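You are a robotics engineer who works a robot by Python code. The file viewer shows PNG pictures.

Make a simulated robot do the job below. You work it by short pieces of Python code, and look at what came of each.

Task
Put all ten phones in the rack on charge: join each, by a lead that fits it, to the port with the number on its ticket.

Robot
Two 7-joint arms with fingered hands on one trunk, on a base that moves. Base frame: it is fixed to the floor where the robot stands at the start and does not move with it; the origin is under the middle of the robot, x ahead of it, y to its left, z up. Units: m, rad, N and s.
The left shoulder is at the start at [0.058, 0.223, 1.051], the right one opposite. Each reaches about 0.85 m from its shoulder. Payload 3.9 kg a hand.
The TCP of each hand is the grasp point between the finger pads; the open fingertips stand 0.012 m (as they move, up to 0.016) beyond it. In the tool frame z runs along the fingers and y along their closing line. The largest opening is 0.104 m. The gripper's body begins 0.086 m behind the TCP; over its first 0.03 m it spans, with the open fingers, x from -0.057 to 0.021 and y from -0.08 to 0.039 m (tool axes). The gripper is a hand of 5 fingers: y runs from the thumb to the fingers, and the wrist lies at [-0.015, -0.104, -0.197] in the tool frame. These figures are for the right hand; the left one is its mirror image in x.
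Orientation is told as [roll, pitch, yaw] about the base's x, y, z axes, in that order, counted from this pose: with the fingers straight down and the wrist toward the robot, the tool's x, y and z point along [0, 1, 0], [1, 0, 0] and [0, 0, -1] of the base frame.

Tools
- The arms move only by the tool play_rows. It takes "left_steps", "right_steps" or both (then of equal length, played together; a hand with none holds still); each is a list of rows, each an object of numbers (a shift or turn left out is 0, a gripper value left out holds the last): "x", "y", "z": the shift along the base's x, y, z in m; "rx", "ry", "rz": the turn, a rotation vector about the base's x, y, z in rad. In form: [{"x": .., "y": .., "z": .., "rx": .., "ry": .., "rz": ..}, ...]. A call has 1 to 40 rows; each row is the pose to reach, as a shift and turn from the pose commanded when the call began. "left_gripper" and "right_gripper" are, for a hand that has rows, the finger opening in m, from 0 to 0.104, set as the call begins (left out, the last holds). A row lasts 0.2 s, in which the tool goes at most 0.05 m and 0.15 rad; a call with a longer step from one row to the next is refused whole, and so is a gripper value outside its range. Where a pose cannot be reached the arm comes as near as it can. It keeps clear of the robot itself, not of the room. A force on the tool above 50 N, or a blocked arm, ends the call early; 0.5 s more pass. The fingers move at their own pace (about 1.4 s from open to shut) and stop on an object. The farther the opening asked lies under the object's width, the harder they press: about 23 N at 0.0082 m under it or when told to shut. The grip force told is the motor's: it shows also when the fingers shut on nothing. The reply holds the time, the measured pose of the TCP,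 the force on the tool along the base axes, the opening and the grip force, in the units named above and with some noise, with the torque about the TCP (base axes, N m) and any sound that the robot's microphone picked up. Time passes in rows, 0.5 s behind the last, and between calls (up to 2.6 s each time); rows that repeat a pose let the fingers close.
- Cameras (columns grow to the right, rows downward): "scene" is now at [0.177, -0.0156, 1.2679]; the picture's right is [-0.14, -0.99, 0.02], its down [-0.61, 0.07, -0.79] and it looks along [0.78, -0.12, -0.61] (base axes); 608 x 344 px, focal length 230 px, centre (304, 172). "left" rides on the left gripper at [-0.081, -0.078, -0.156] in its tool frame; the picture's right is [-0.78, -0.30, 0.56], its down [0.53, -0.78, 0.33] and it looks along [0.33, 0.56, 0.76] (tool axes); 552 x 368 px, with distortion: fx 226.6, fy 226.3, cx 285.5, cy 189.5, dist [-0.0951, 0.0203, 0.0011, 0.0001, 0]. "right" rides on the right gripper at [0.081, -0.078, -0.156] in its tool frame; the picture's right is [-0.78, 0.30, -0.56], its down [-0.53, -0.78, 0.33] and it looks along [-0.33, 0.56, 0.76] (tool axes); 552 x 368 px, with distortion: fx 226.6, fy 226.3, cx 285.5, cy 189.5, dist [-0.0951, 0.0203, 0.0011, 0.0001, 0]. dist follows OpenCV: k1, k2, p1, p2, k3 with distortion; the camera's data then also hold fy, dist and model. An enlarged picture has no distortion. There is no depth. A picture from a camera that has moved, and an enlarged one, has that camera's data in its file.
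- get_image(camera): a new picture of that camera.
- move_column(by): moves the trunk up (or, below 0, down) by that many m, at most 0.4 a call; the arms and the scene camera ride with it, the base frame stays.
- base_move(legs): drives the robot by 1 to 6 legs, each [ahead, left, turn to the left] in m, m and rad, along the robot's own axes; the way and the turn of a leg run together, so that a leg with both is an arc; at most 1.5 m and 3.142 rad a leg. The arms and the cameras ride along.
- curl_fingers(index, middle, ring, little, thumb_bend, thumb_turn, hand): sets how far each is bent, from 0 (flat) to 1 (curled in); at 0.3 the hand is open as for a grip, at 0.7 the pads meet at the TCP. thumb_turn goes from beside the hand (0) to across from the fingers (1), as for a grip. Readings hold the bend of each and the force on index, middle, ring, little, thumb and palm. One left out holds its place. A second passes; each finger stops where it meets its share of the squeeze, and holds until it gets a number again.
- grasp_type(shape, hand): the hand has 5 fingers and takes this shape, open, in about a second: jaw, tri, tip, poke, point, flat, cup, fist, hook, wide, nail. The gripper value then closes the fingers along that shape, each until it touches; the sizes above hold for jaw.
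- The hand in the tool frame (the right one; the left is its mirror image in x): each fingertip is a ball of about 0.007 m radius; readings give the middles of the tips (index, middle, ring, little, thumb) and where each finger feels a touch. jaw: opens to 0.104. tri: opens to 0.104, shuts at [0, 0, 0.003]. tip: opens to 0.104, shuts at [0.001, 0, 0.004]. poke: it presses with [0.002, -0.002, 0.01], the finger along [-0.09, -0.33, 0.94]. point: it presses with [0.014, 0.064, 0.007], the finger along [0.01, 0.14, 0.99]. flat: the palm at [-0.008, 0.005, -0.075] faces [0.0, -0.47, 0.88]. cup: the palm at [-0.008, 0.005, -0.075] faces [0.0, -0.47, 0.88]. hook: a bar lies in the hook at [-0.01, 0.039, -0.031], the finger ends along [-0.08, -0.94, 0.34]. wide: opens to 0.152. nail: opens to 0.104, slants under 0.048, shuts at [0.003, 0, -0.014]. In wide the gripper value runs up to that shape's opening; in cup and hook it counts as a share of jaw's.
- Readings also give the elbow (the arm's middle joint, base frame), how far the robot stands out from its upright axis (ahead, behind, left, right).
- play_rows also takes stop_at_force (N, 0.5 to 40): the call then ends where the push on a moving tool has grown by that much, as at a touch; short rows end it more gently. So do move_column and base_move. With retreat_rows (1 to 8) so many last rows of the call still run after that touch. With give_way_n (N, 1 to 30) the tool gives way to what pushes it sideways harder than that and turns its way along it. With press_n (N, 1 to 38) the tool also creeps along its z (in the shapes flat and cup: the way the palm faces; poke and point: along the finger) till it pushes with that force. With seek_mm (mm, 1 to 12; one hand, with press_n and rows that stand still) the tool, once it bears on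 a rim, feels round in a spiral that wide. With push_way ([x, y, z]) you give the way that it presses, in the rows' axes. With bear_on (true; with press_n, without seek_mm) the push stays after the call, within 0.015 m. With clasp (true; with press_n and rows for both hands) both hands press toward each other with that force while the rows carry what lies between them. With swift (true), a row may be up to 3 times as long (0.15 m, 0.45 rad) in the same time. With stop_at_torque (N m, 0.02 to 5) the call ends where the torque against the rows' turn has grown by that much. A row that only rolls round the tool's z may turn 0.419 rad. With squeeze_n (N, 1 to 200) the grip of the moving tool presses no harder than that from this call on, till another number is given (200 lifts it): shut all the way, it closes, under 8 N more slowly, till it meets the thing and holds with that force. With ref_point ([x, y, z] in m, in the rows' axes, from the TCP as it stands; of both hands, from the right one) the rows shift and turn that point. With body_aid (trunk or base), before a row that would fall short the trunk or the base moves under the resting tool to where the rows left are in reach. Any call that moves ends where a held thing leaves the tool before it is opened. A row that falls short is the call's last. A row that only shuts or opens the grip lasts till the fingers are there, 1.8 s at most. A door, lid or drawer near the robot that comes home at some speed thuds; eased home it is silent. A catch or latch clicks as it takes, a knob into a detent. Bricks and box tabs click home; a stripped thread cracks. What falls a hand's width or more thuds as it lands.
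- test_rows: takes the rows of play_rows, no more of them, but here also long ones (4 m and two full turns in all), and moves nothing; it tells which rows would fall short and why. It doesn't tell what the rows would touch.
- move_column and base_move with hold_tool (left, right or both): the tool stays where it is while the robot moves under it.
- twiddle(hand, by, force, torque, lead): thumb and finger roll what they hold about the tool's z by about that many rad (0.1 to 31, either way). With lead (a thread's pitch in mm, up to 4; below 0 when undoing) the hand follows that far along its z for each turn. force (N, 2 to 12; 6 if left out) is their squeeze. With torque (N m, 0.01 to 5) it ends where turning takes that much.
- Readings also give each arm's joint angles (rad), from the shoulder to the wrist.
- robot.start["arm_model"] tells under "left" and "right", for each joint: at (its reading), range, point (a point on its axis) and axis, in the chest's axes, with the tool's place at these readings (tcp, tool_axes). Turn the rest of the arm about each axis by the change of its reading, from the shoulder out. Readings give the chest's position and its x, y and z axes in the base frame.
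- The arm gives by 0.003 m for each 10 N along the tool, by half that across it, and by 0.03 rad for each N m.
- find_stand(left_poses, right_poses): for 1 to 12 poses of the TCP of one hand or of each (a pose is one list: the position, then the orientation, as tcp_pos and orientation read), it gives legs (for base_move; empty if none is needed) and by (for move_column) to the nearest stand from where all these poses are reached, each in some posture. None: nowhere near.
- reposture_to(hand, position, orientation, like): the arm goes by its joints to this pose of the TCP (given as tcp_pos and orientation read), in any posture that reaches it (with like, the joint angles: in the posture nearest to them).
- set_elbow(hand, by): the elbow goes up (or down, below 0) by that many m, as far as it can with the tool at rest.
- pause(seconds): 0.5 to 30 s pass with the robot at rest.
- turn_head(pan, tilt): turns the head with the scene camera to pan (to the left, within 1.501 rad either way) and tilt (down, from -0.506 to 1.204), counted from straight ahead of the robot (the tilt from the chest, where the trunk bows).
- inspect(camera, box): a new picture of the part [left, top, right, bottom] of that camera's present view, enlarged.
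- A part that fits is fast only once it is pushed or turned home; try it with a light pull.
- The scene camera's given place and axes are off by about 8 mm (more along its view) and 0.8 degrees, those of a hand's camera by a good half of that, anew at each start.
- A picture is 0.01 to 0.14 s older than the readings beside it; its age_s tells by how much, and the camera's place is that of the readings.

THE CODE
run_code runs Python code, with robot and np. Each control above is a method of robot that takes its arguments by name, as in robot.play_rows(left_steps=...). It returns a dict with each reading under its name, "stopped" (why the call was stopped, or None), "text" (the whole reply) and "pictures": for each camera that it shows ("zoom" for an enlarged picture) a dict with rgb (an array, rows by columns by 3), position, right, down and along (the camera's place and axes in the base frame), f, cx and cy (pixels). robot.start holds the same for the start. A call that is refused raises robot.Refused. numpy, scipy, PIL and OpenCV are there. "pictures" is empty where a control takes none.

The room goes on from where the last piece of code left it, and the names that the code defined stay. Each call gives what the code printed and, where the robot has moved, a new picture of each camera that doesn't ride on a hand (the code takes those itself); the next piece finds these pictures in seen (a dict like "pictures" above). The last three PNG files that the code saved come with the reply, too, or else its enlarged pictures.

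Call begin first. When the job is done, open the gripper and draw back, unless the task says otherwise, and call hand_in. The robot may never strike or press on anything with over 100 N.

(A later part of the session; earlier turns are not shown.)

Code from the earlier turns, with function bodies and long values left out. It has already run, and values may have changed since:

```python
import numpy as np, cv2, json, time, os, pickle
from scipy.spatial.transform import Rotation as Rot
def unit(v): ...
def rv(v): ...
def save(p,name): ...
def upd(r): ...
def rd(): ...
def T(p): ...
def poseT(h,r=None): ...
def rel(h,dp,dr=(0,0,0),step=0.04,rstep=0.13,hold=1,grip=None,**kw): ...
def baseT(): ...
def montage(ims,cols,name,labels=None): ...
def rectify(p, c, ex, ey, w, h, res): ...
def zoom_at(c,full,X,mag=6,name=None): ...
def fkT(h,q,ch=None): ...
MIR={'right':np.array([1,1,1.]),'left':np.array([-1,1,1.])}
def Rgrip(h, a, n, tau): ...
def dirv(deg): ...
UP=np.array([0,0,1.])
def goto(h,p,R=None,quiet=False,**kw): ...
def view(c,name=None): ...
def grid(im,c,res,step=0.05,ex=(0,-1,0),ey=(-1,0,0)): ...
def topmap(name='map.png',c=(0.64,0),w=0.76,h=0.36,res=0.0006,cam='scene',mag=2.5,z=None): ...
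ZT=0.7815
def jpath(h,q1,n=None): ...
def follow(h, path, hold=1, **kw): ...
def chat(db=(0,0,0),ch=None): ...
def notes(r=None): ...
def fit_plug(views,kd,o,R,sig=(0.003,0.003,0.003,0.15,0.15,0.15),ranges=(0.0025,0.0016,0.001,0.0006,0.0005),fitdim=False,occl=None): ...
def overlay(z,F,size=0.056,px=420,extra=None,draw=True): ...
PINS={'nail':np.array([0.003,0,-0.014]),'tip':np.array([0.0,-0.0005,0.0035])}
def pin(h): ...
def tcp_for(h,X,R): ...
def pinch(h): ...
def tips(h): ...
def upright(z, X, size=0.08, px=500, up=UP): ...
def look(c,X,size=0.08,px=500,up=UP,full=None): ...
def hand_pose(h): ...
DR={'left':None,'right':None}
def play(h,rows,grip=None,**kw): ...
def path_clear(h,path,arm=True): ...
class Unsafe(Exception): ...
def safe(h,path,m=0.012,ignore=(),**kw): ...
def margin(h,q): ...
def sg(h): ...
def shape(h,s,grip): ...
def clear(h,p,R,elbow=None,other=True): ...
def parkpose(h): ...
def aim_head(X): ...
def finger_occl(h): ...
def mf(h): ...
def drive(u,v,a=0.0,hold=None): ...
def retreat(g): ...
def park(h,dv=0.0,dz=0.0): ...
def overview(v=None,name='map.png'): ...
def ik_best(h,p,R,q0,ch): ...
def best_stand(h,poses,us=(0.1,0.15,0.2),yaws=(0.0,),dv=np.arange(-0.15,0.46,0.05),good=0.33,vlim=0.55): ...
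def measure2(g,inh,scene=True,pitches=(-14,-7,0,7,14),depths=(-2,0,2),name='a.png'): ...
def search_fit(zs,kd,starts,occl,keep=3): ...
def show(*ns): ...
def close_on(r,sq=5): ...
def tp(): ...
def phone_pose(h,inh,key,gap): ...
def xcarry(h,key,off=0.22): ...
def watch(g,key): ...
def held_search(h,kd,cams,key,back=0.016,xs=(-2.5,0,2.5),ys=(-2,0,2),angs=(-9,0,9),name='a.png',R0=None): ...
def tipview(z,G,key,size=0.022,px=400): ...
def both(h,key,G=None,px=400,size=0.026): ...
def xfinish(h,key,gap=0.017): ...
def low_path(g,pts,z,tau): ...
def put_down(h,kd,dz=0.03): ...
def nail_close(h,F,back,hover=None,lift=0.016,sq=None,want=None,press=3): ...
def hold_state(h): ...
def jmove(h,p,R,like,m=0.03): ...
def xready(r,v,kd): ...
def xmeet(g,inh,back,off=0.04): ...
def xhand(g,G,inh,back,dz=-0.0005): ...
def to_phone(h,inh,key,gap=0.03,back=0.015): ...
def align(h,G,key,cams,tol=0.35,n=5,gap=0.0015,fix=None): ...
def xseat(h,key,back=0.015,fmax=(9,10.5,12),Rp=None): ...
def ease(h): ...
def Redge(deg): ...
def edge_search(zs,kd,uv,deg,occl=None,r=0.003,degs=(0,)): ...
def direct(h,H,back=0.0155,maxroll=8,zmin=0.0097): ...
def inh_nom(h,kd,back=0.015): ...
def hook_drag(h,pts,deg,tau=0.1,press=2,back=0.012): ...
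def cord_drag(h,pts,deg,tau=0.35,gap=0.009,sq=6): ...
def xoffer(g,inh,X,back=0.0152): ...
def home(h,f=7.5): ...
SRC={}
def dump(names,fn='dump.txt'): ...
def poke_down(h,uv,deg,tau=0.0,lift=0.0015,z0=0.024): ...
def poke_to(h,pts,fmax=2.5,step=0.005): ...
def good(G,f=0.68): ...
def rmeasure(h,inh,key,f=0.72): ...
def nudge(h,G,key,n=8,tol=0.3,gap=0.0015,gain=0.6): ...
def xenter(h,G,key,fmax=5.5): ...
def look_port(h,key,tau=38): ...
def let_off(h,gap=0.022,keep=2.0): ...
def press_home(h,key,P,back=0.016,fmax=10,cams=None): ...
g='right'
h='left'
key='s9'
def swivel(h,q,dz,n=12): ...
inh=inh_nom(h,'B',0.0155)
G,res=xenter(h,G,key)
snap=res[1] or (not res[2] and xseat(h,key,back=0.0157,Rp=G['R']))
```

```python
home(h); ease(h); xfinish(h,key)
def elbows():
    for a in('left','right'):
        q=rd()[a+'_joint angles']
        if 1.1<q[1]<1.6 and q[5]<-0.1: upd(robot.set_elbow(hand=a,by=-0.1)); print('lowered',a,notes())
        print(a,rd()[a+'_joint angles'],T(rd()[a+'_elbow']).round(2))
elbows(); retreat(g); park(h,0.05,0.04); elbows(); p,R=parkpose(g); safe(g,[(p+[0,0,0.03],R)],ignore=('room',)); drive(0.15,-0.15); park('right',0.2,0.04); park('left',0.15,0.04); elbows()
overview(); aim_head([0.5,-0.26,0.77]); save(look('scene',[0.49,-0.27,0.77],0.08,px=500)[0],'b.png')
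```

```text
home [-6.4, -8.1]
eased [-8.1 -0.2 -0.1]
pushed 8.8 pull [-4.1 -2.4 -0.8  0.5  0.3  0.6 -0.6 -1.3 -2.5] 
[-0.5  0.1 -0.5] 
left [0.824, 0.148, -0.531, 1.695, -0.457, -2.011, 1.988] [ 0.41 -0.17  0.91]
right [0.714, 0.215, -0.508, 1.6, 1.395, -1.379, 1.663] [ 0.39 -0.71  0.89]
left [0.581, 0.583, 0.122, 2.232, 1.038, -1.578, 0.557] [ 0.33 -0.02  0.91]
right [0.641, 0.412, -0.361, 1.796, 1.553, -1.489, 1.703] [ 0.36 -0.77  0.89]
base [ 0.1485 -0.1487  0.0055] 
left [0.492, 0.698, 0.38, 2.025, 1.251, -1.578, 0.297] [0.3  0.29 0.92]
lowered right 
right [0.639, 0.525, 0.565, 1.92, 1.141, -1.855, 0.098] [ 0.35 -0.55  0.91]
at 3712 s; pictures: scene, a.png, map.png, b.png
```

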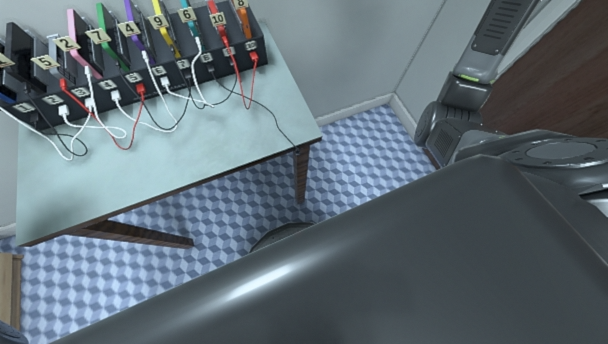

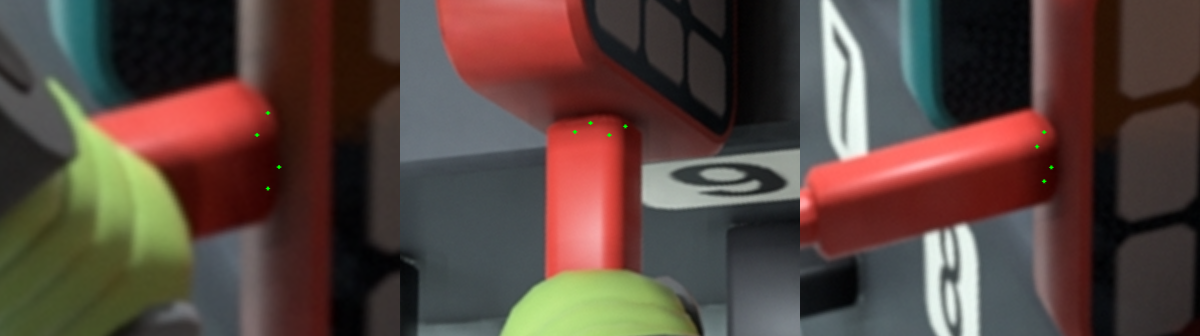

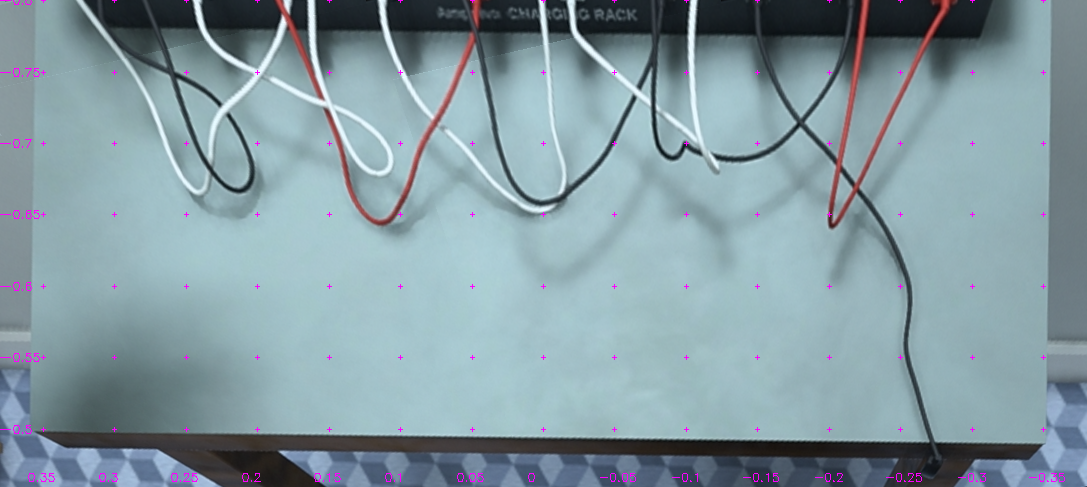

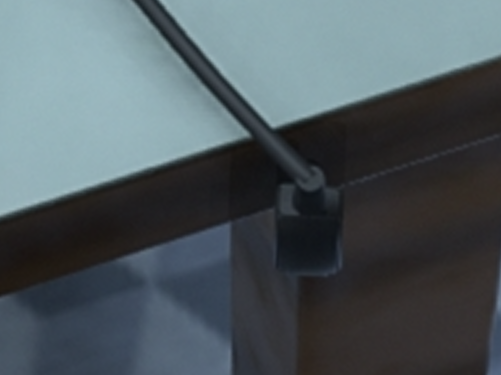

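```python
g='right'; h='left'; key='s10'
drive(0.15,-0.2); aim_head([0.56,-0.2,0.79])
R=Rgrip(g,dirv(50),UP,0.0); upd(robot.grasp_type(shape='poke',hand=g))
print(best_stand(g,[(tcp_for(g,[u,v,ZT+0.007],R),R) for u,v in((0.53,-0.285),(0.57,-0.1))],vlim=0.4))
z=poke_down(g,(0.53,-0.287),50,lift=0.0012)
def peek(c=(0.56,-0.18),name=None): return topmap(name,c=c,w=0.3,h=0.24,res=0.0005)
ims=[peek()]
if z<0.0105: poke_to(g,[(0.532,-0.25),(0.54,-0.22)]); ims.append(peek())
montage(ims,2,'a.png')
```

```text
base [ 0.151  -0.1993 -0.0045] 
(array([ 0.1  , -0.142,  0.   ]), 0.33)
down at [ 0.5269 -0.2858  0.7899] z 8.4 stopped in row 11 (right hand): the force on the tool changed by as much as was asked; the commanded pose now lies on the row's line, as far along as the tool got
[ 0.5305 -0.2497  0.7875] z 6.0 [ 0.1  0.6 -0.2] 
[ 0.5397 -0.2208  0.7889] z 7.4 [ 0.7 -0.2 -0.1]
at 3730 s; pictures: scene, a.png
```

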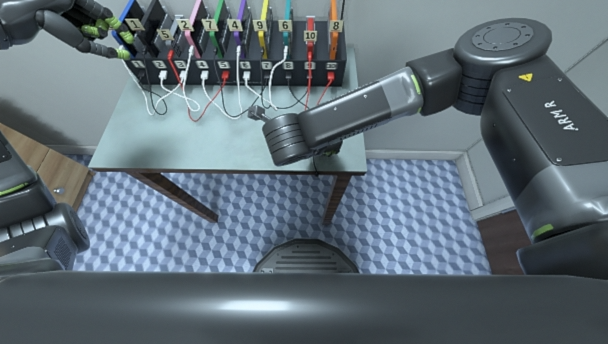

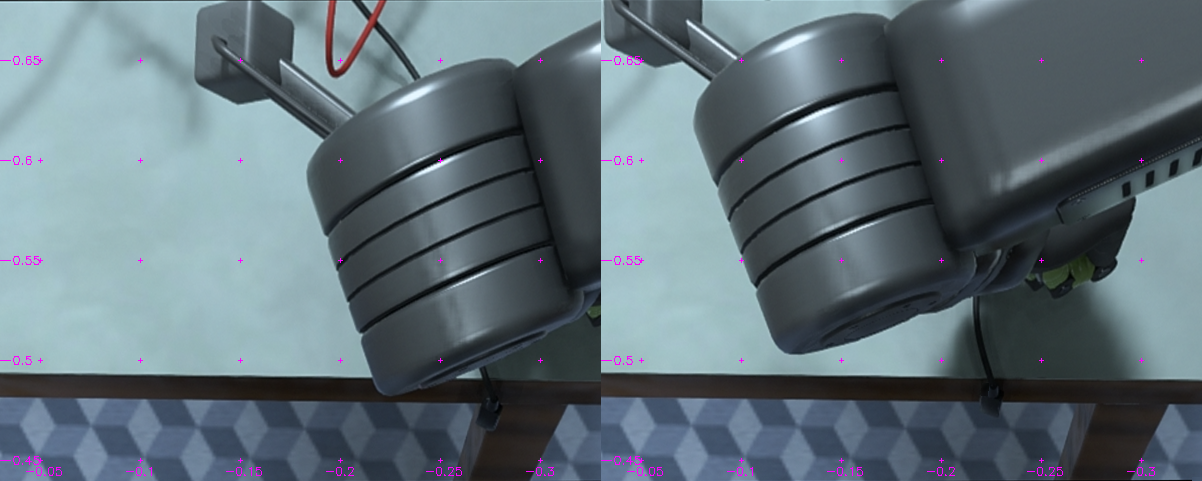

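```python
def hpeek(hh,c,w=0.26,hgt=0.22):
    cc=np.array([c[0],c[1],ZT+0.003]); return grid(rectify(view(hh),cc,[0,-1,0],[-1,0,0],w,hgt,0.0005),cc,0.0005)
ims=[hpeek(g,(0.56,-0.2))]
ok=poke_to(g,[(0.548,-0.19),(0.558,-0.16)],fmax=2.0); ims.append(hpeek(g,(0.56,-0.17))); ims.append(peek())
montage(ims,3,'a.png')
```

```text
[ 0.5496 -0.1908  0.7902] z 8.7 [-0.2  0.1  0.7] 
[ 0.5552 -0.1577  0.7907] z 9.2 [ 0.1 -0.2 -0.2]
at 3735 s; pictures: scene, a.png
```

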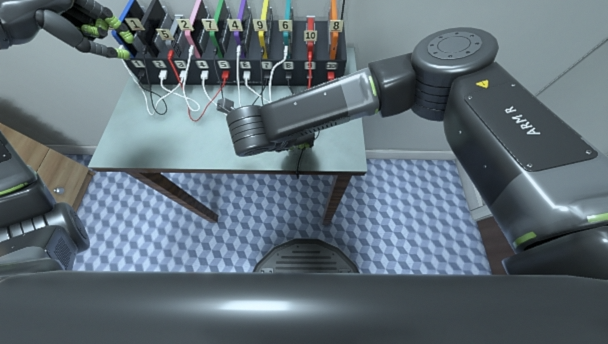

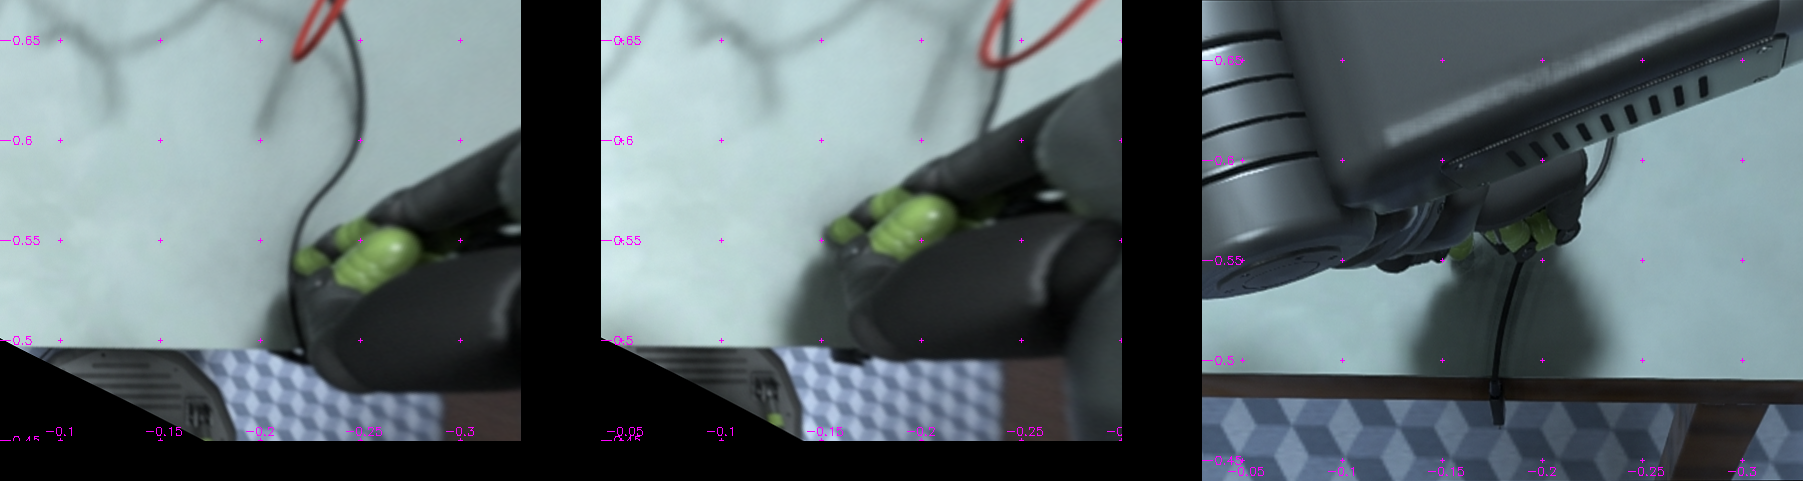

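```python
rel(g,UP*0.07,step=0.02,hold=0); park(g,0.15,0.04); elbows()
a=peek(); b=look('scene',[0.487,-0.178,0.77],0.07,px=640)[0]; montage([a,b],2,'a.png')
```

```text
left [0.496, 0.7, 0.38, 2.026, 1.253, -1.58, 0.3] [0.3  0.24 0.92]
right [2.004, 1.6, -1.815, 2.04, 1.78, -0.632, 0.365] [ 0.19 -0.76  1.13]
at 3740 s; pictures: scene, a.png
```

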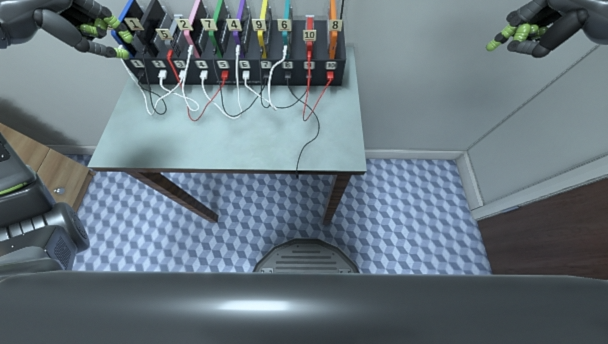

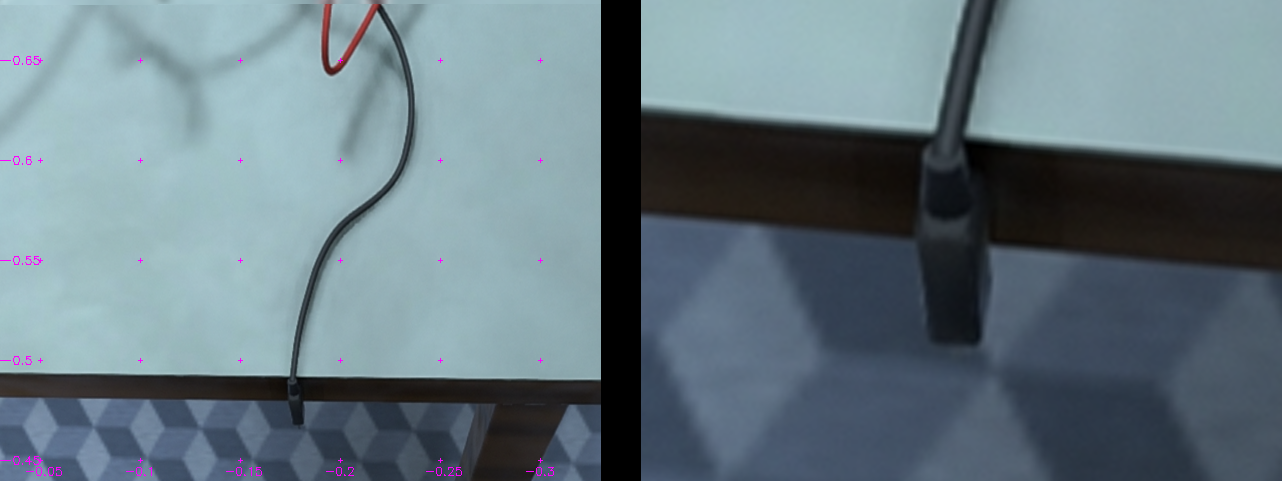

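```python
q=np.array(rd()['right_joint angles']); print(swivel('right',q,-0.21,7).round(2))
print(SRC['search_fit'][1]); print(SRC['fit_plug'][1]); print(SRC['overlay'][1]); print(SRC['ik_best'][1]); print(SRC['qguess'][1])
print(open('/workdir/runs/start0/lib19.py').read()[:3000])
```

```text
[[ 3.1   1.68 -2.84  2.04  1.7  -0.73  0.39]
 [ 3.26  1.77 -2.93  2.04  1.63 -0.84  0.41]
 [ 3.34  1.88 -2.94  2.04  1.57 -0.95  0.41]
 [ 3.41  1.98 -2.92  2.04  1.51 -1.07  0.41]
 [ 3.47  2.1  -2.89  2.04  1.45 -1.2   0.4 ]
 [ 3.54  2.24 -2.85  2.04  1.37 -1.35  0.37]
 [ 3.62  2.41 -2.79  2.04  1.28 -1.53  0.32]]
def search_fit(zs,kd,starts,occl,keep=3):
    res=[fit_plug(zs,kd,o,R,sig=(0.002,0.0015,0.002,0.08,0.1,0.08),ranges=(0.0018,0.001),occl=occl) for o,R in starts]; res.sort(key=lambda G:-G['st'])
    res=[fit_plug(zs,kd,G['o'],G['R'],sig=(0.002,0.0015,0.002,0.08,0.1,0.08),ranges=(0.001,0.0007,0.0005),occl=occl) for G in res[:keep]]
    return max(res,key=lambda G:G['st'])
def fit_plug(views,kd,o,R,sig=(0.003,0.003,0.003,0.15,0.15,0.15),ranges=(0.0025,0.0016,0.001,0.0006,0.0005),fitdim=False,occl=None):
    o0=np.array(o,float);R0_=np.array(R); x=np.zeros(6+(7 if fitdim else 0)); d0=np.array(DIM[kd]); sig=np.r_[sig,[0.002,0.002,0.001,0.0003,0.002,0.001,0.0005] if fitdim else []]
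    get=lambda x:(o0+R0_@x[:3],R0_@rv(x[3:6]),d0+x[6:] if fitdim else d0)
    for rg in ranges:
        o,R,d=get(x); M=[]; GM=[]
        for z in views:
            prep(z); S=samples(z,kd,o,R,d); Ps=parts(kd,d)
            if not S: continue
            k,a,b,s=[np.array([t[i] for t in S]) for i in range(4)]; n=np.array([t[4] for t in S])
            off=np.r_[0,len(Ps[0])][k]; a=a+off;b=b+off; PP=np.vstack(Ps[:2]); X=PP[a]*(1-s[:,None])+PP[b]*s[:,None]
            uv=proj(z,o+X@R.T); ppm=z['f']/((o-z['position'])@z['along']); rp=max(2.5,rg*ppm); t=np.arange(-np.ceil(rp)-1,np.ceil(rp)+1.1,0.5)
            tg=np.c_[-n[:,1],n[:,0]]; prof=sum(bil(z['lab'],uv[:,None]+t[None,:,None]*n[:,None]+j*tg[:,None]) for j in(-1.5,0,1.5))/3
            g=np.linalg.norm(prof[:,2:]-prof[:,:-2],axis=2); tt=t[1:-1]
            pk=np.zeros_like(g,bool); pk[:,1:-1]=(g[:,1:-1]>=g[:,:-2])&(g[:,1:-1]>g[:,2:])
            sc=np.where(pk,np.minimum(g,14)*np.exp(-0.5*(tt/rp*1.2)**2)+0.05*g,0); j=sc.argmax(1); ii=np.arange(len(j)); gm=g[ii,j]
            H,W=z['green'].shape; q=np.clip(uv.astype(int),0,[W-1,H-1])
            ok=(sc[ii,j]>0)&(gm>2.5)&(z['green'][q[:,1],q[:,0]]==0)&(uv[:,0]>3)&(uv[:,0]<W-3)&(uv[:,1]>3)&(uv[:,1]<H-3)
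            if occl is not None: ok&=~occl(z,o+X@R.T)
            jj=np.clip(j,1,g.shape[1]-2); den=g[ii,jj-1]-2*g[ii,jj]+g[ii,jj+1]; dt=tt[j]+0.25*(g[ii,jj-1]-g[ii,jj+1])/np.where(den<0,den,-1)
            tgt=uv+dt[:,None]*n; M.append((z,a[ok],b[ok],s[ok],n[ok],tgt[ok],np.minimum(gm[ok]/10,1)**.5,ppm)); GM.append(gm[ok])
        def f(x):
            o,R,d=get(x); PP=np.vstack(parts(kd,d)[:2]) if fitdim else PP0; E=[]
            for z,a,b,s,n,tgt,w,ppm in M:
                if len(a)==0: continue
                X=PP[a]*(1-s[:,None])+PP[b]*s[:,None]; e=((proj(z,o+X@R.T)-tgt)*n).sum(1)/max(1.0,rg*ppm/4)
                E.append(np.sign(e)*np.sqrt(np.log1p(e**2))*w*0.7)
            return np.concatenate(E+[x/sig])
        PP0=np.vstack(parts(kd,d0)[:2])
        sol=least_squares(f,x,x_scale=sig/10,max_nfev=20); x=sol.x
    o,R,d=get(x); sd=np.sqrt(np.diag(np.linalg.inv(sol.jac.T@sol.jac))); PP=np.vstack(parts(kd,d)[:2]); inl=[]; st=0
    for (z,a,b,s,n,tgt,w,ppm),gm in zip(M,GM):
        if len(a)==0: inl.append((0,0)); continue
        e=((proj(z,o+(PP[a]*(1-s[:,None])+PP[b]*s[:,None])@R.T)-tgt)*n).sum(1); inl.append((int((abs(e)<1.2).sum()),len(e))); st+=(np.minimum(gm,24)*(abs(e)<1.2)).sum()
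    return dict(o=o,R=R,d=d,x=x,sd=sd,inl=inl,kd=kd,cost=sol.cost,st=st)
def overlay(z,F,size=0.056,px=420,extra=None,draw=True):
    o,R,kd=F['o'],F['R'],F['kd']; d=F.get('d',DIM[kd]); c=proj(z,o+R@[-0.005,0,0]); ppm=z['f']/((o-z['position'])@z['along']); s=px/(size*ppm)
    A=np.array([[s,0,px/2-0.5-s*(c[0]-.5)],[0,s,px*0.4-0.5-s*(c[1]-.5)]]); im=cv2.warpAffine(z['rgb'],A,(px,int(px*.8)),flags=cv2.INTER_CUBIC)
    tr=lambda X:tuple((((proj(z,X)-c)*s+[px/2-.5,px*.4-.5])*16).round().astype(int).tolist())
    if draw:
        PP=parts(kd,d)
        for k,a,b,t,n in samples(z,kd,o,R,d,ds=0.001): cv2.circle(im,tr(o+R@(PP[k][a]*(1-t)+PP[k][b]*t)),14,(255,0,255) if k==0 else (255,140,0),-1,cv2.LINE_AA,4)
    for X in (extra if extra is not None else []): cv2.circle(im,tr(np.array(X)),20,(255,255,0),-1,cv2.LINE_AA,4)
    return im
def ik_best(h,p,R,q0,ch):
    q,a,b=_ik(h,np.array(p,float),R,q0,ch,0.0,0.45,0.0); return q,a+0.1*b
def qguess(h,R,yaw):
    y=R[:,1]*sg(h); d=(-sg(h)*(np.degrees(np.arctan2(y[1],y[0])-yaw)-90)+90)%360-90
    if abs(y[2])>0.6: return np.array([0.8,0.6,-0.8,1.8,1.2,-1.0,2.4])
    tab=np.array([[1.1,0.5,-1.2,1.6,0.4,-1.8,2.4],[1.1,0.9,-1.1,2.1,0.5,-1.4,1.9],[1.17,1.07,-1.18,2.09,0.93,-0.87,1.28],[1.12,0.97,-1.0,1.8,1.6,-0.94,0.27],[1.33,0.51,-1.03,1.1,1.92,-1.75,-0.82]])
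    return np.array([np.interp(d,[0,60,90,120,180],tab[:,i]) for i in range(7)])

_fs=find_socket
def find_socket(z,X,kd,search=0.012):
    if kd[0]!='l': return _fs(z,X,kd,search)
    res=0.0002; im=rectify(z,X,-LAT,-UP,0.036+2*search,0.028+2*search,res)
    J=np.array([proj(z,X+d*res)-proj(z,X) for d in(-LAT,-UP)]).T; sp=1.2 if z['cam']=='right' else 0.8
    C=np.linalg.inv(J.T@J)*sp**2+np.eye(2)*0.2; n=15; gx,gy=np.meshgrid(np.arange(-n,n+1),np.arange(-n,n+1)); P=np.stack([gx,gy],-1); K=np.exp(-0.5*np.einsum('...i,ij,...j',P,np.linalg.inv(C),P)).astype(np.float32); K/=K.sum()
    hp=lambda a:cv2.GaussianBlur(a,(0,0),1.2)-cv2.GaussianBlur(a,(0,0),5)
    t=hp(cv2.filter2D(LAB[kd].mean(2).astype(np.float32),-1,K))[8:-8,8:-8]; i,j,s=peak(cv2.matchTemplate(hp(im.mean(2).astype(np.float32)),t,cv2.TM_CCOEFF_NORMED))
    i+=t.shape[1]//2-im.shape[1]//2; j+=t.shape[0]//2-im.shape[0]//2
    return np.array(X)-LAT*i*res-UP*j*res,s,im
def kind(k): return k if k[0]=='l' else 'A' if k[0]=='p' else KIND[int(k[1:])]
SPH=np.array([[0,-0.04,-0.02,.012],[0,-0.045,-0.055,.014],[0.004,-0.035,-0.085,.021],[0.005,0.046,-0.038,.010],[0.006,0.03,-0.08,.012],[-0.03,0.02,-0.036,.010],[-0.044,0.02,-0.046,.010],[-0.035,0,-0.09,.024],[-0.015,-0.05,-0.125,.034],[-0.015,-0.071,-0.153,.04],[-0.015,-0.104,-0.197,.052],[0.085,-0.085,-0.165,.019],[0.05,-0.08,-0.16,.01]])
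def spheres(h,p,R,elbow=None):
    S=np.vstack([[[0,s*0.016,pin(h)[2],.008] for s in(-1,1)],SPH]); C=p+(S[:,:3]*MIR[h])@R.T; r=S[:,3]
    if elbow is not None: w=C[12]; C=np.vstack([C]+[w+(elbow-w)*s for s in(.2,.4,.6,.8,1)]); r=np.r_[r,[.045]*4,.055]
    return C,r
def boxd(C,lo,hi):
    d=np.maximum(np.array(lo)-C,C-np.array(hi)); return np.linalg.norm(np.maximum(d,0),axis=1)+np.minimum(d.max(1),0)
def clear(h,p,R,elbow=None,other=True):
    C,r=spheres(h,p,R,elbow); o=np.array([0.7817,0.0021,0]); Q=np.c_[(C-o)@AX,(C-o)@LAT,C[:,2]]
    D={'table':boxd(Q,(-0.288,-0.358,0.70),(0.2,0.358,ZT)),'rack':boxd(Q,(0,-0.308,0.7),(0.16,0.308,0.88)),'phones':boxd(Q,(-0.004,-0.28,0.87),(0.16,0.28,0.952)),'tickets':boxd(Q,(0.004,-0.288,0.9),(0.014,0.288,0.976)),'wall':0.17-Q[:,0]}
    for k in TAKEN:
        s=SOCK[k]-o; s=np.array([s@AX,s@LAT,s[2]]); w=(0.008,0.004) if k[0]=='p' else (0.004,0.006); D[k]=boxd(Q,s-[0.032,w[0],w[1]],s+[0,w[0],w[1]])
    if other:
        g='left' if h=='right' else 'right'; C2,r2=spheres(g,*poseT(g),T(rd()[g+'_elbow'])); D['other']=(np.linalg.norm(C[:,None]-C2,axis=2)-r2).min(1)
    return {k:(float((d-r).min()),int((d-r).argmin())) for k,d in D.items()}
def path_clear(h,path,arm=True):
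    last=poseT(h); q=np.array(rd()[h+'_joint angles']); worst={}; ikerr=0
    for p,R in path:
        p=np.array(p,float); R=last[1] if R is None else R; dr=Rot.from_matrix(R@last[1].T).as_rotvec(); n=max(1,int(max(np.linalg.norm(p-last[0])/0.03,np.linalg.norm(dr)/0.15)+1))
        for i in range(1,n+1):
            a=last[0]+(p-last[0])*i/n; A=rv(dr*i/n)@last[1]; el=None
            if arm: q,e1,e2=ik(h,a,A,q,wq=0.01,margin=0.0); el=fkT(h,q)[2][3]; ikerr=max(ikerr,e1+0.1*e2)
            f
at 3740 s; pictures: none, as the robot has not moved
```

```python
def jfollow(h,qt,m=0.04):
    q=np.array(rd()[h+'_joint angles']); worst={}
    for s in np.linspace(0,1,15):
        p,R,J=fkT(h,q+(np.array(qt)-q)*s)
        for k,v in clear(h,p,R,J[3]).items():
            if k not in worst or v[0]<worst[k][0]: worst[k]=v
    bad={k:(round(v[0],3),v[1]) for k,v in worst.items() if v[0]<m}
    if bad: raise Unsafe(str(bad))
    follow(h,jpath(h,np.array(qt)),hold=2); DR[h]=None; print(h,rd()[h+'_joint angles'],T(rd()[h+'_elbow']).round(2),notes())
qt=np.array([1.2,0.95,-0.9,2.04,1.45,-1.0,0.4])
for s in (0,0.5,1):
    p,R,J=fkT('right',q+(qt-q)*s); print(p.round(3),J[3].round(2))
jfollow('right',qt)
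print(swivel('right',np.array(rd()['right_joint angles']),-0.15,3).round(2))
```

```text
[ 0.608 -0.519  1.042] [ 0.19 -0.75  1.13]
[ 0.62  -0.412  1.03 ] [ 0.29 -0.73  1.14]
[ 0.613 -0.308  1.02 ] [ 0.37 -0.68  1.06]
right [1.99, 1.035, -1.883, 2.037, 1.716, -0.538, 0.389] [ 0.35 -0.7   1.19] 
[[ 1.67  1.05 -1.49  2.04  1.6  -0.71  0.41]
 [ 1.37  1.01 -1.12  2.04  1.51 -0.88  0.41]
 [ 1.12  0.91 -0.8   2.04  1.42 -1.07  0.39]]
at 3743 s; pictures: scene
```

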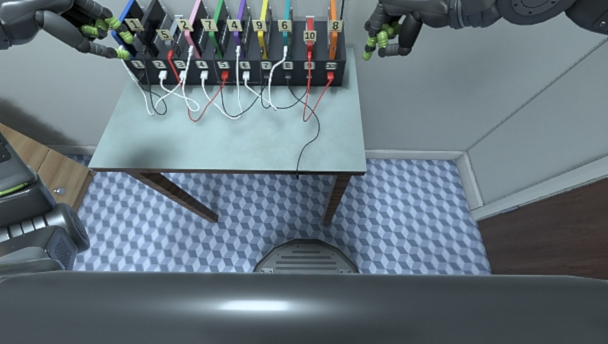

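```python
upd(robot.set_elbow(hand='right',by=-0.2)); print(rd()['right_joint angles'],T(rd()['right_elbow']).round(2),notes())
X0=np.array([0.483,-0.177,ZT-0.015]); zs=[]
for v in (-0.02,-0.34):
    drive(0.10,v); aim_head(X0); full=view('scene'); zs.append(zoom_at('scene',full,X0,6)); print(full['position'].round(3))
montage([upright(z,X0,0.06,600) for z in zs],2,'a.png'); elbows()
```

```text
[0.939, 0.754, -0.518, 2.039, 1.325, -1.276, 0.344] [ 0.38 -0.64  0.99] 
base [ 0.1002 -0.0221  0.0035] 
[ 0.186 -0.053  1.311]
base [ 0.1    -0.3364 -0.0065] 
[ 0.182 -0.302  1.311]
left [0.49, 0.702, 0.379, 2.026, 1.255, -1.573, 0.298] [0.25 0.1  0.92]
right [0.942, 0.754, -0.522, 2.037, 1.326, -1.276, 0.344] [ 0.33 -0.78  0.99]
at 3753 s; pictures: scene, a.png
```

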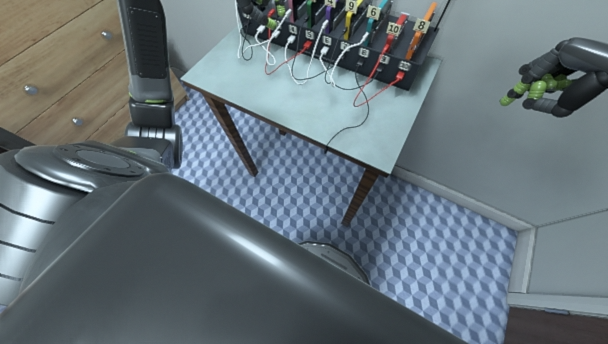

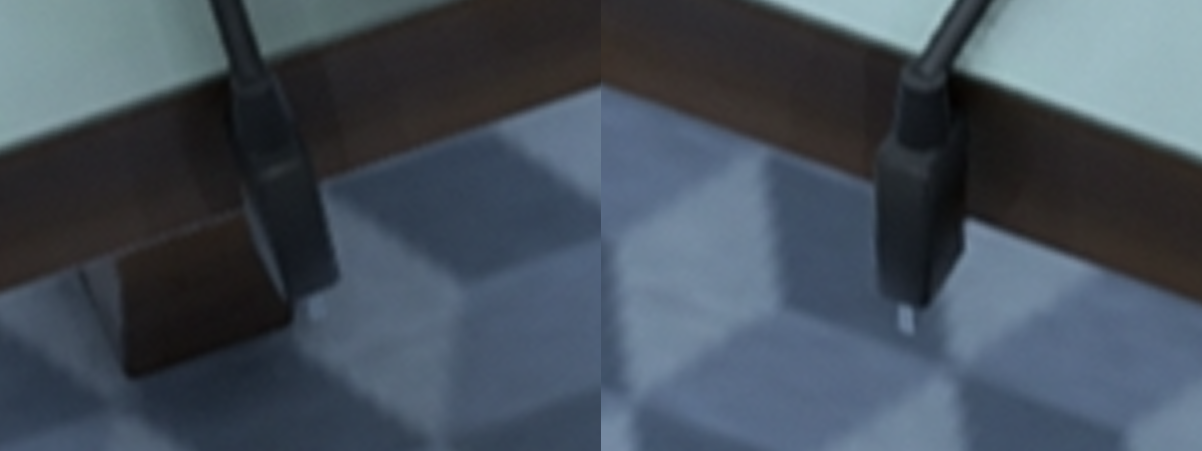

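```python
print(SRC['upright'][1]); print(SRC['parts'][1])
def hangR(tilt,roll,side=0):
    a=rv([np.radians(side),0,0])@np.array([-np.sin(np.radians(tilt)),0,-np.cos(np.radians(tilt))]); y=unit(np.array([-1.,0,0])-a*(-a[0])); R=np.array([a,y,np.cross(a,y)]).T
    return R@rv([np.radians(roll),0,0])
st=[]
for t in (12,22,32):
    for r in (-15,0,15):
        for du in (-0.002,0.001):
            for dv in (-0.002,0,0.002):
                R=hangR(t,r); st.append((np.array([0.490+du,-0.177+dv,ZT+0.002])+R[:,0]*0.028,R))
H=search_fit(zs,'M',st,None,keep=6); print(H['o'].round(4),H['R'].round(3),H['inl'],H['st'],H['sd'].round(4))
montage([overlay(z,H,0.05,px=600) for z in zs],2,'a.png')
```

```text
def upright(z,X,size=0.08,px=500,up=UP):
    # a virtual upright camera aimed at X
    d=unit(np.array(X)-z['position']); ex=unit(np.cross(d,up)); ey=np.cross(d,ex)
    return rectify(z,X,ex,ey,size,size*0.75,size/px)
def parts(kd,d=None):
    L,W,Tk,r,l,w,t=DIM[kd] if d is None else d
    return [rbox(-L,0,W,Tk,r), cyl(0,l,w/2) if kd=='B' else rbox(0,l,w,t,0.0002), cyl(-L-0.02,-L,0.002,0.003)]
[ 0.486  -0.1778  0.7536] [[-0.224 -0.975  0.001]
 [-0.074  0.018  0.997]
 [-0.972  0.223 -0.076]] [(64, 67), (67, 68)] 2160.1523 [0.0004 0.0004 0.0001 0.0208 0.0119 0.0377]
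at 3753 s; pictures: a.png
```

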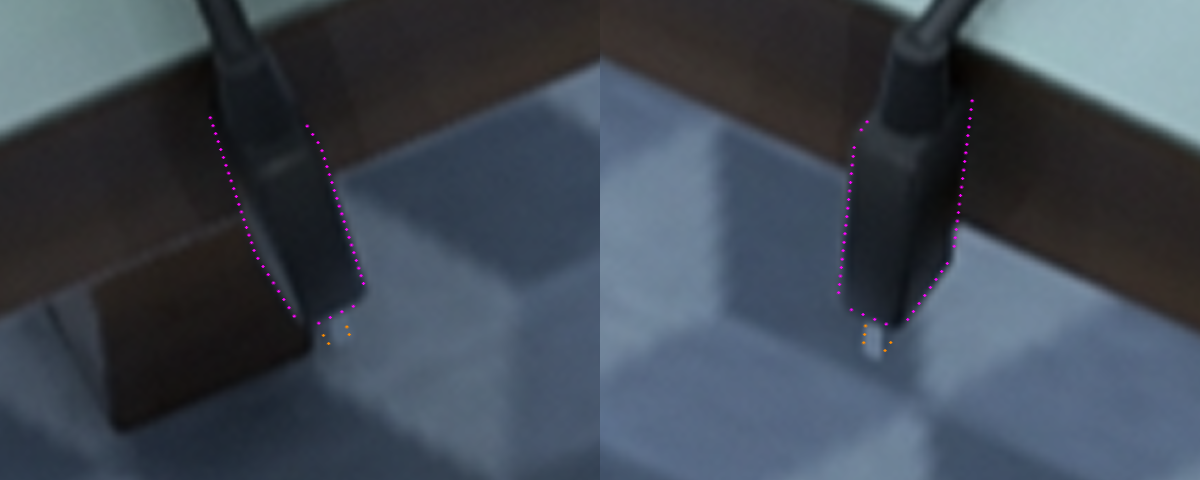

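```python
HP=H
def hang_pose(hh,P,back=0.015,off=0.0018,stand=0.0,tau=42):
    a,n=P['R'][:,0],P['R'][:,1]; R=Rgrip(hh,a,n,np.radians(tau)); X=P['o']-a*back+n*off-R[:,2]*stand*0.6+n*stand*0.4
    return X-R@(PINS['tip']*MIR[hh]),R
b=baseT()
for hh in('right','left'):
  for tau in (42,55):
    p,R=hang_pose(hh,HP,tau=tau); res=[]
    for u in (-0.05,0.0,0.05,0.1):
        for dv in (0.0,0.1,0.2,0.3):
            stn=np.array([u,p[1]-sg(hh)*dv,0.0])
            if abs(stn[1])>0.5: continue
            ch=chat(stn-b); q,e=ik_best(hh,p,R,np.array([1.0,0.6,-0.8,1.3,1.9,-1.2,-0.8]),ch); res.append((round(float(margin(hh,q).min()-50*e),2),stn.round(2).tolist(),q.round(2).tolist()))
    res.sort(reverse=True); print(hh,tau,R.round(2).T.tolist()); [print('  ',r) for r in res[:3]]
    print('  ',{a:(round(v[0],3),v[1]) for a,v in clear(hh,p,R,None,False).items() if v[0]<0.05})
```

```text
right 42 [[-0.82, -0.04, -0.57], [0.0, 1.0, -0.08], [0.57, -0.06, -0.82]]
   (0.95, [-0.05, 0.12, 0.0], [0.94, 1.08, -1.19, 1.55, 1.78, -0.62, -1.66])
   (0.84, [-0.05, 0.02, 0.0], [0.94, 0.92, -1.19, 1.67, 1.34, -0.63, -1.2])
   (0.84, [-0.05, -0.18, 0.0], [0.94, 0.44, -1.2, 1.61, 0.79, -0.83, -0.7])
   {'table': (-0.004, 0)}
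right 55 [[-0.93, -0.03, -0.37], [0.0, 1.0, -0.08], [0.38, -0.07, -0.92]]
   (0.95, [-0.05, -0.08, 0.0], [1.03, 0.63, -1.19, 1.55, 1.28, -0.9, -0.95])
   (0.93, [-0.05, 0.02, 0.0], [1.03, 0.84, -1.19, 1.53, 1.53, -0.86, -1.22])
   (0.89, [0.0, 0.12, 0.0], [0.96, 1.12, -1.19, 1.63, 1.76, -0.82, -1.47])
   {'table': (-0.004, 0)}
left 42 [[0.82, 0.04, 0.57], [-0.0, -1.0, 0.08], [0.57, -0.06, -0.82]]
   (0.89, [-0.05, -0.18, 0.0], [0.91, 0.49, -1.19, 1.61, 0.9, -0.66, -0.75])
   (0.89, [-0.05, -0.38, 0.0], [0.91, 0.94, -1.19, 1.62, 1.66, -0.53, -1.46])
   (0.85, [-0.05, -0.28, 0.0], [0.91, 0.74, -1.19, 1.66, 1.2, -0.57, -1.01])
   {'table': (-0.004, 1)}
left 55 [[0.93, 0.03, 0.37], [-0.0, -1.0, 0.08], [0.38, -0.07, -0.92]]
   (0.92, [-0.05, -0.28, 0.0], [1.0, 0.68, -1.19, 1.52, 1.48, -0.77, -1.1])
   (0.87, [-0.05, -0.38, 0.0], [1.01, 0.86, -1.19, 1.47, 1.78, -0.79, -1.42])
   (0.84, [0.0, -0.18, 0.0], [0.93, 0.52, -1.19, 1.68, 1.08, -0.82, -0.7])
   {'table': (-0.004, 1)}
at 3753 s; pictures: none, as the robot has not moved
```

```python
h='right'; g='left'
HP=dict(H,o=H['o']+np.array([-0.0017,0,0.003]))
drive(0.02,-0.06); aim_head(HP['o']); shape(h,'tip',0.017)
p,R=hang_pose(h,HP,stand=0.035); print(p.round(3),poseT(h)[0].round(3))
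path=[(np.array([0.47,-0.26,0.96]),Rgrip(h,dirv(150),UP,0.0)),(p+[-0.02,0,0.08],R),(p,R)]
w,e,qq=path_clear(h,path); print({a:(round(v[0],3),v[1]) for a,v in w.items() if v[0]<0.1},e,qq.round(2))
safe(h,path,m=0.008,hold=3,step=0.025); print(rd()[h+'_joint angles'])
z1=zoom_at(h,view(h),HP['o'],4); z2=zoom_at('scene',view('scene'),HP['o'],6)
montage([overlay(z1,HP,0.08,px=560),overlay(z2,HP,0.08,px=560)],2,'a.png')
```

```text
base [ 0.0182 -0.0652  0.0065] 
[ 0.458 -0.174  0.795] [ 0.482 -0.168  1.02 ]
{'table': (0.025, 1)} 1.494770196888059e-06 [ 0.59  0.81 -0.88  2.09  0.81 -0.93 -0.78]
[0.6, 0.812, -0.888, 2.1, 0.817, -0.932, -0.78]
at 3765 s; pictures: scene, a.png
```

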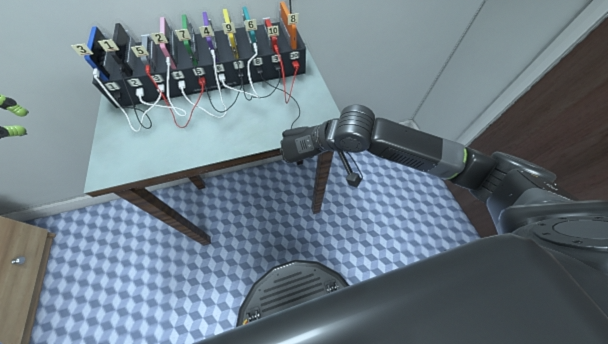

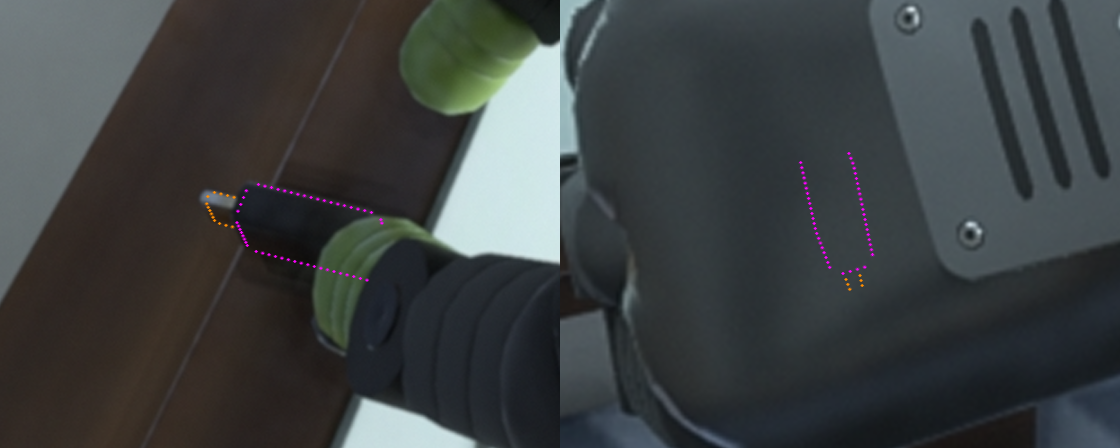

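```python
H2=fit_plug([z1],'M',HP['o'],HP['R'],sig=(0.0012,0.0008,0.0012,0.03,0.03,0.03),ranges=(0.0012,0.0008,0.0005),occl=finger_occl(h)); print(((H2['o']-HP['o'])*1000).round(1),H2['inl'])
HP=dict(HP,o=H2['o']) if np.linalg.norm(H2['o']-HP['o'])<0.002 else HP
p1,R=hang_pose(h,HP,stand=0.010); goto(h,p1,R,step=0.006,hold=3); print(mf(h).round(1))
p2,R=hang_pose(h,HP,stand=0.0,off=0.001); d=p2-poseT(h)[0]
for k in range(7):
    rel(h,d/7,step=0.003,hold=3); f=mf(h); t=rd().get(h+'_touch'); print(k,f.round(1),t,pinch(h).round(4))
    if np.linalg.norm(f)>1.0: break
z1=zoom_at(h,view(h),HP['o'],5); a,b=tips(h); print('tips in plug',((a-HP['o'])@HP['R']*1000).round(1),((b-HP['o'])@HP['R']*1000).round(1))
montage([overlay(z1,HP,0.06,px=560),overlay(z1,HP,0.06,px=560,draw=False)],2,'a.png')
```

```text
[-0.4 -0.  -0.6] [(58, 65)]
goto right err [ 2.1 -1.7  1.5] [ 0.     0.002 -0.001] 
[0.1 0.1 0.2]
0 [-0.2 -0.2  0.1] None [ 0.4792 -0.176   0.7763]
1 [-0.1 -0.1  0.4] None [ 0.4806 -0.1757  0.7749]
2 [ 0.2 -0.1 -0.3] None [ 0.4822 -0.1761  0.7733]
3 [-0.1  0.2  0. ] None [ 0.4827 -0.1766  0.7727]
4 [-0.8 -0.1  0.1] [None, None, None, None, [-0.0043, -0.018, 0.0108]] [ 0.4848 -0.1769  0.7733]
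5 [-2.7 -0.   1.1] [None, None, None, None, [-0.0049, -0.0185, 0.0123]] [ 0.4848 -0.1766  0.7733]
tips in plug [-16.    3.3  15.4] [-16.3   2.6 -15.2]
at 3773 s; pictures: scene, a.png
```

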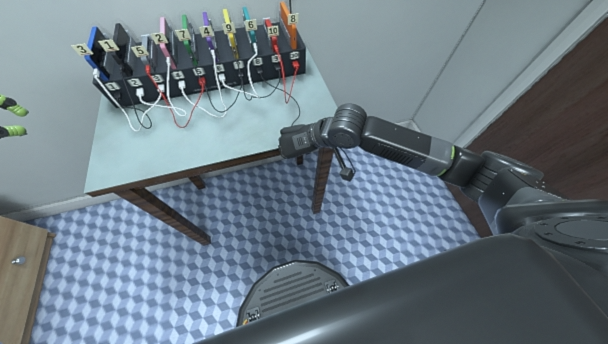

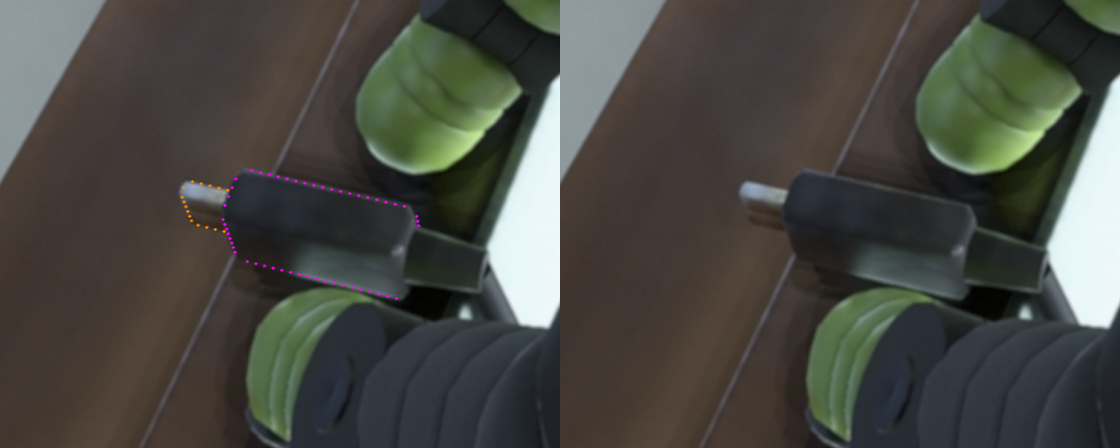

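```python
rel(h,[-0.0013,0,0],step=0.002,hold=3); print(mf(h).round(1))
off=close_on(h,sq=4)
z1=zoom_at(h,view(h),HP['o'],5); ims=[overlay(z1,HP,0.06,px=560)]
if None not in off and rd()[h+'_finger forces'][0]>1.5:
    rel(h,[-0.008,0,0.001],step=0.003,hold=3); print(mf(h).round(1)); hold_state(h)
    z1=zoom_at(h,view(h),HP['o'],5); ims.append(overlay(z1,HP,0.06,px=560,draw=False))
montage(ims,2,'a.png')
```

```text
[-1.3  0.  -0.4]
receiver closed 0.001 [3.0, 3.6] [-0.7 -0.3  0.1] contact-centre [[-0.5, -6.1, -0.5], [-1.8, 6.4, 1.6]] giver [0.0, 0.0] 
[-0.   0.3 -0.1]
right gap 0.001 [2.9, 3.0] [[1.3, 2.6, 4.5], [1.4, -3.8, 3.8]] [[1.3, 9.0, 5.2], [-0.4, -10.8, 2.5]]
at 3777 s; pictures: scene, a.png
```

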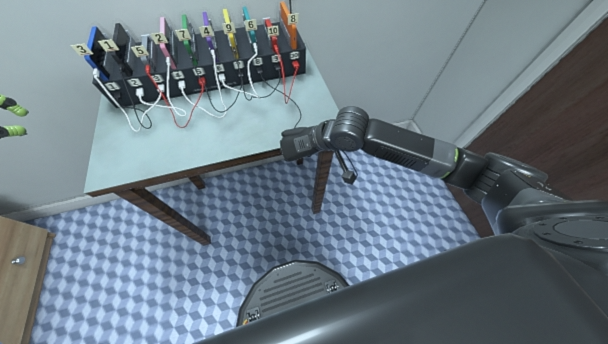

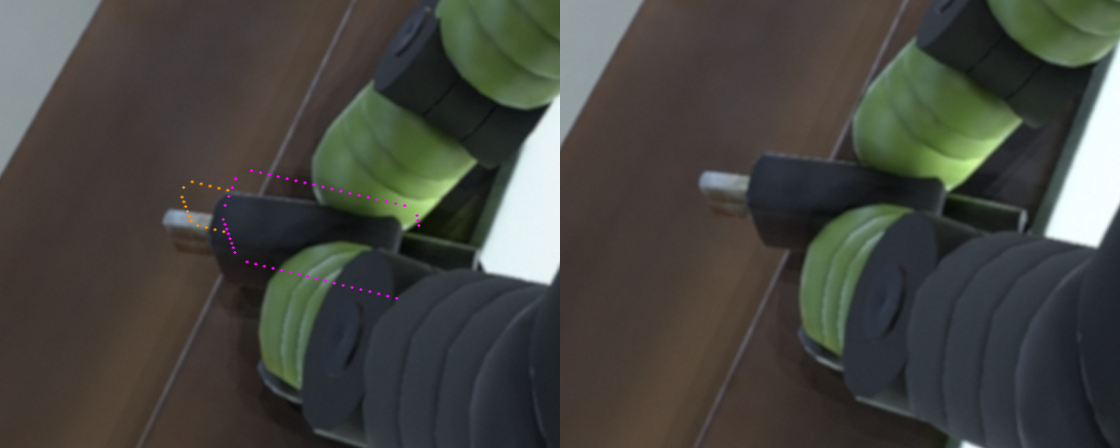

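```python
play(h,[{}]*4,squeeze_n=7); hold_state(h)
def mono(h,kd,backs=(0.013,0.015,0.017),ys=(-1,1,3),angs=(-8,0,8),name='a.png'):
    full=view(h); p,R=full['tcp'],full['Rtool']; Rp=R@inh_nom(h,kd)['R']; c=p+R@pin(h); z=zoom_at(h,full,c+Rp[:,0]*0.008,6); st=[]
    for b in backs:
        for y in ys:
            for a in angs: R1=Rp@rv([0,0,np.radians(a)]); st.append((c+R1[:,0]*b-R1[:,1]*y*0.001,R1))
    H=search_fit([z],kd,st,finger_occl(h),keep=6); d=unit(H['o']-z['position']); loc=(c-H['o'])@H['R']; s=loc[2]/(d@H['R'][:,2]); o=H['o']+d*s
    print('mono',H['inl'],'raw pinch',(loc*1000).round(1),'constrained',((c-o)@H['R']*1000).round(1),'rot',np.degrees(Rot.from_matrix(Rp.T@H['R']).as_rotvec()).round(1))
    save(overlay(z,H,0.045,px=600),name); return dict(o=(o-p)@R,R=R.T@H['R'],kd=kd)
inh=mono(h,'M')
```

```text
right gap 0.0012 [3.2, 3.1] [[1.0, 3.5, 4.8], [1.1, -3.9, 4.3]] [[1.3, 9.0, 5.2], [-0.4, -10.8, 2.5]]
mono [(45, 49)] raw pinch [-17.2   3.4   0.3] constrained [-17.4   4.   -0. ] rot [-1.6  4.8 -2.1]
at 3778 s; pictures: scene, a.png
```

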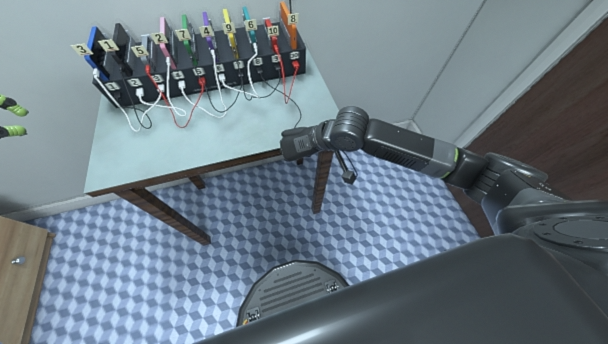

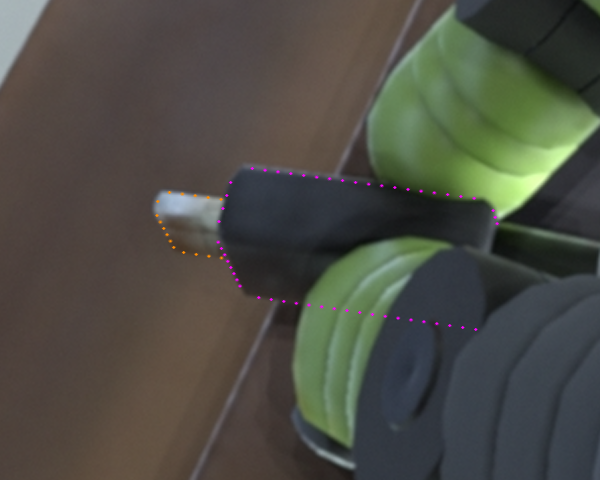

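```python
p,R=hand_pose(h); P0=dict(o=p+R@inh['o'],R=R@inh['R'],kd='M'); piv=P0['o']-P0['R'][:,0]*0.0285; print('pivot',piv.round(4))
play(h,[{}]*8,grip=0.014,squeeze_n=5); play(h,[{}]*5)
def hang_fit(h,piv,name='a.png',rolls=(-25,0,25),tilts=(-4,4,12)):
    z=zoom_at(h,view(h),piv-UP*0.018,5); st=[]
    for t in tilts:
        for r in rolls:
            for du in (-0.002,0,0.002):
                for dv in (-0.0015,0.0015):
                    R=hangR(t,r); st.append((piv+[du,dv,0]+R[:,0]*0.0285,R))
    H=search_fit([z],'M',st,finger_occl(h),keep=6); pv=H['o']-H['R'][:,0]*0.0285; d=unit(pv-z['position'])
    print(H['inl'],'pivot moved',((pv-piv)*1000).round(1),'ray',d.round(2),'axis',H['R'][:,0].round(2),'wide',H['R'][:,1].round(2))
    montage([overlay(z,H,0.06,px=560),overlay(z,H,0.06,px=560,draw=False)],2,name); return H
H=hang_fit(h,piv)
```

```text
pivot [ 0.4832 -0.1754  0.7826]
[(58, 68)] pivot moved [-2.1 -0.5 -0.6] ray [ 0.83  0.39 -0.4 ] axis [ 0.03  0.01 -1.  ] wide [-1.   -0.01 -0.03]
at 3782 s; pictures: scene, a.png
```

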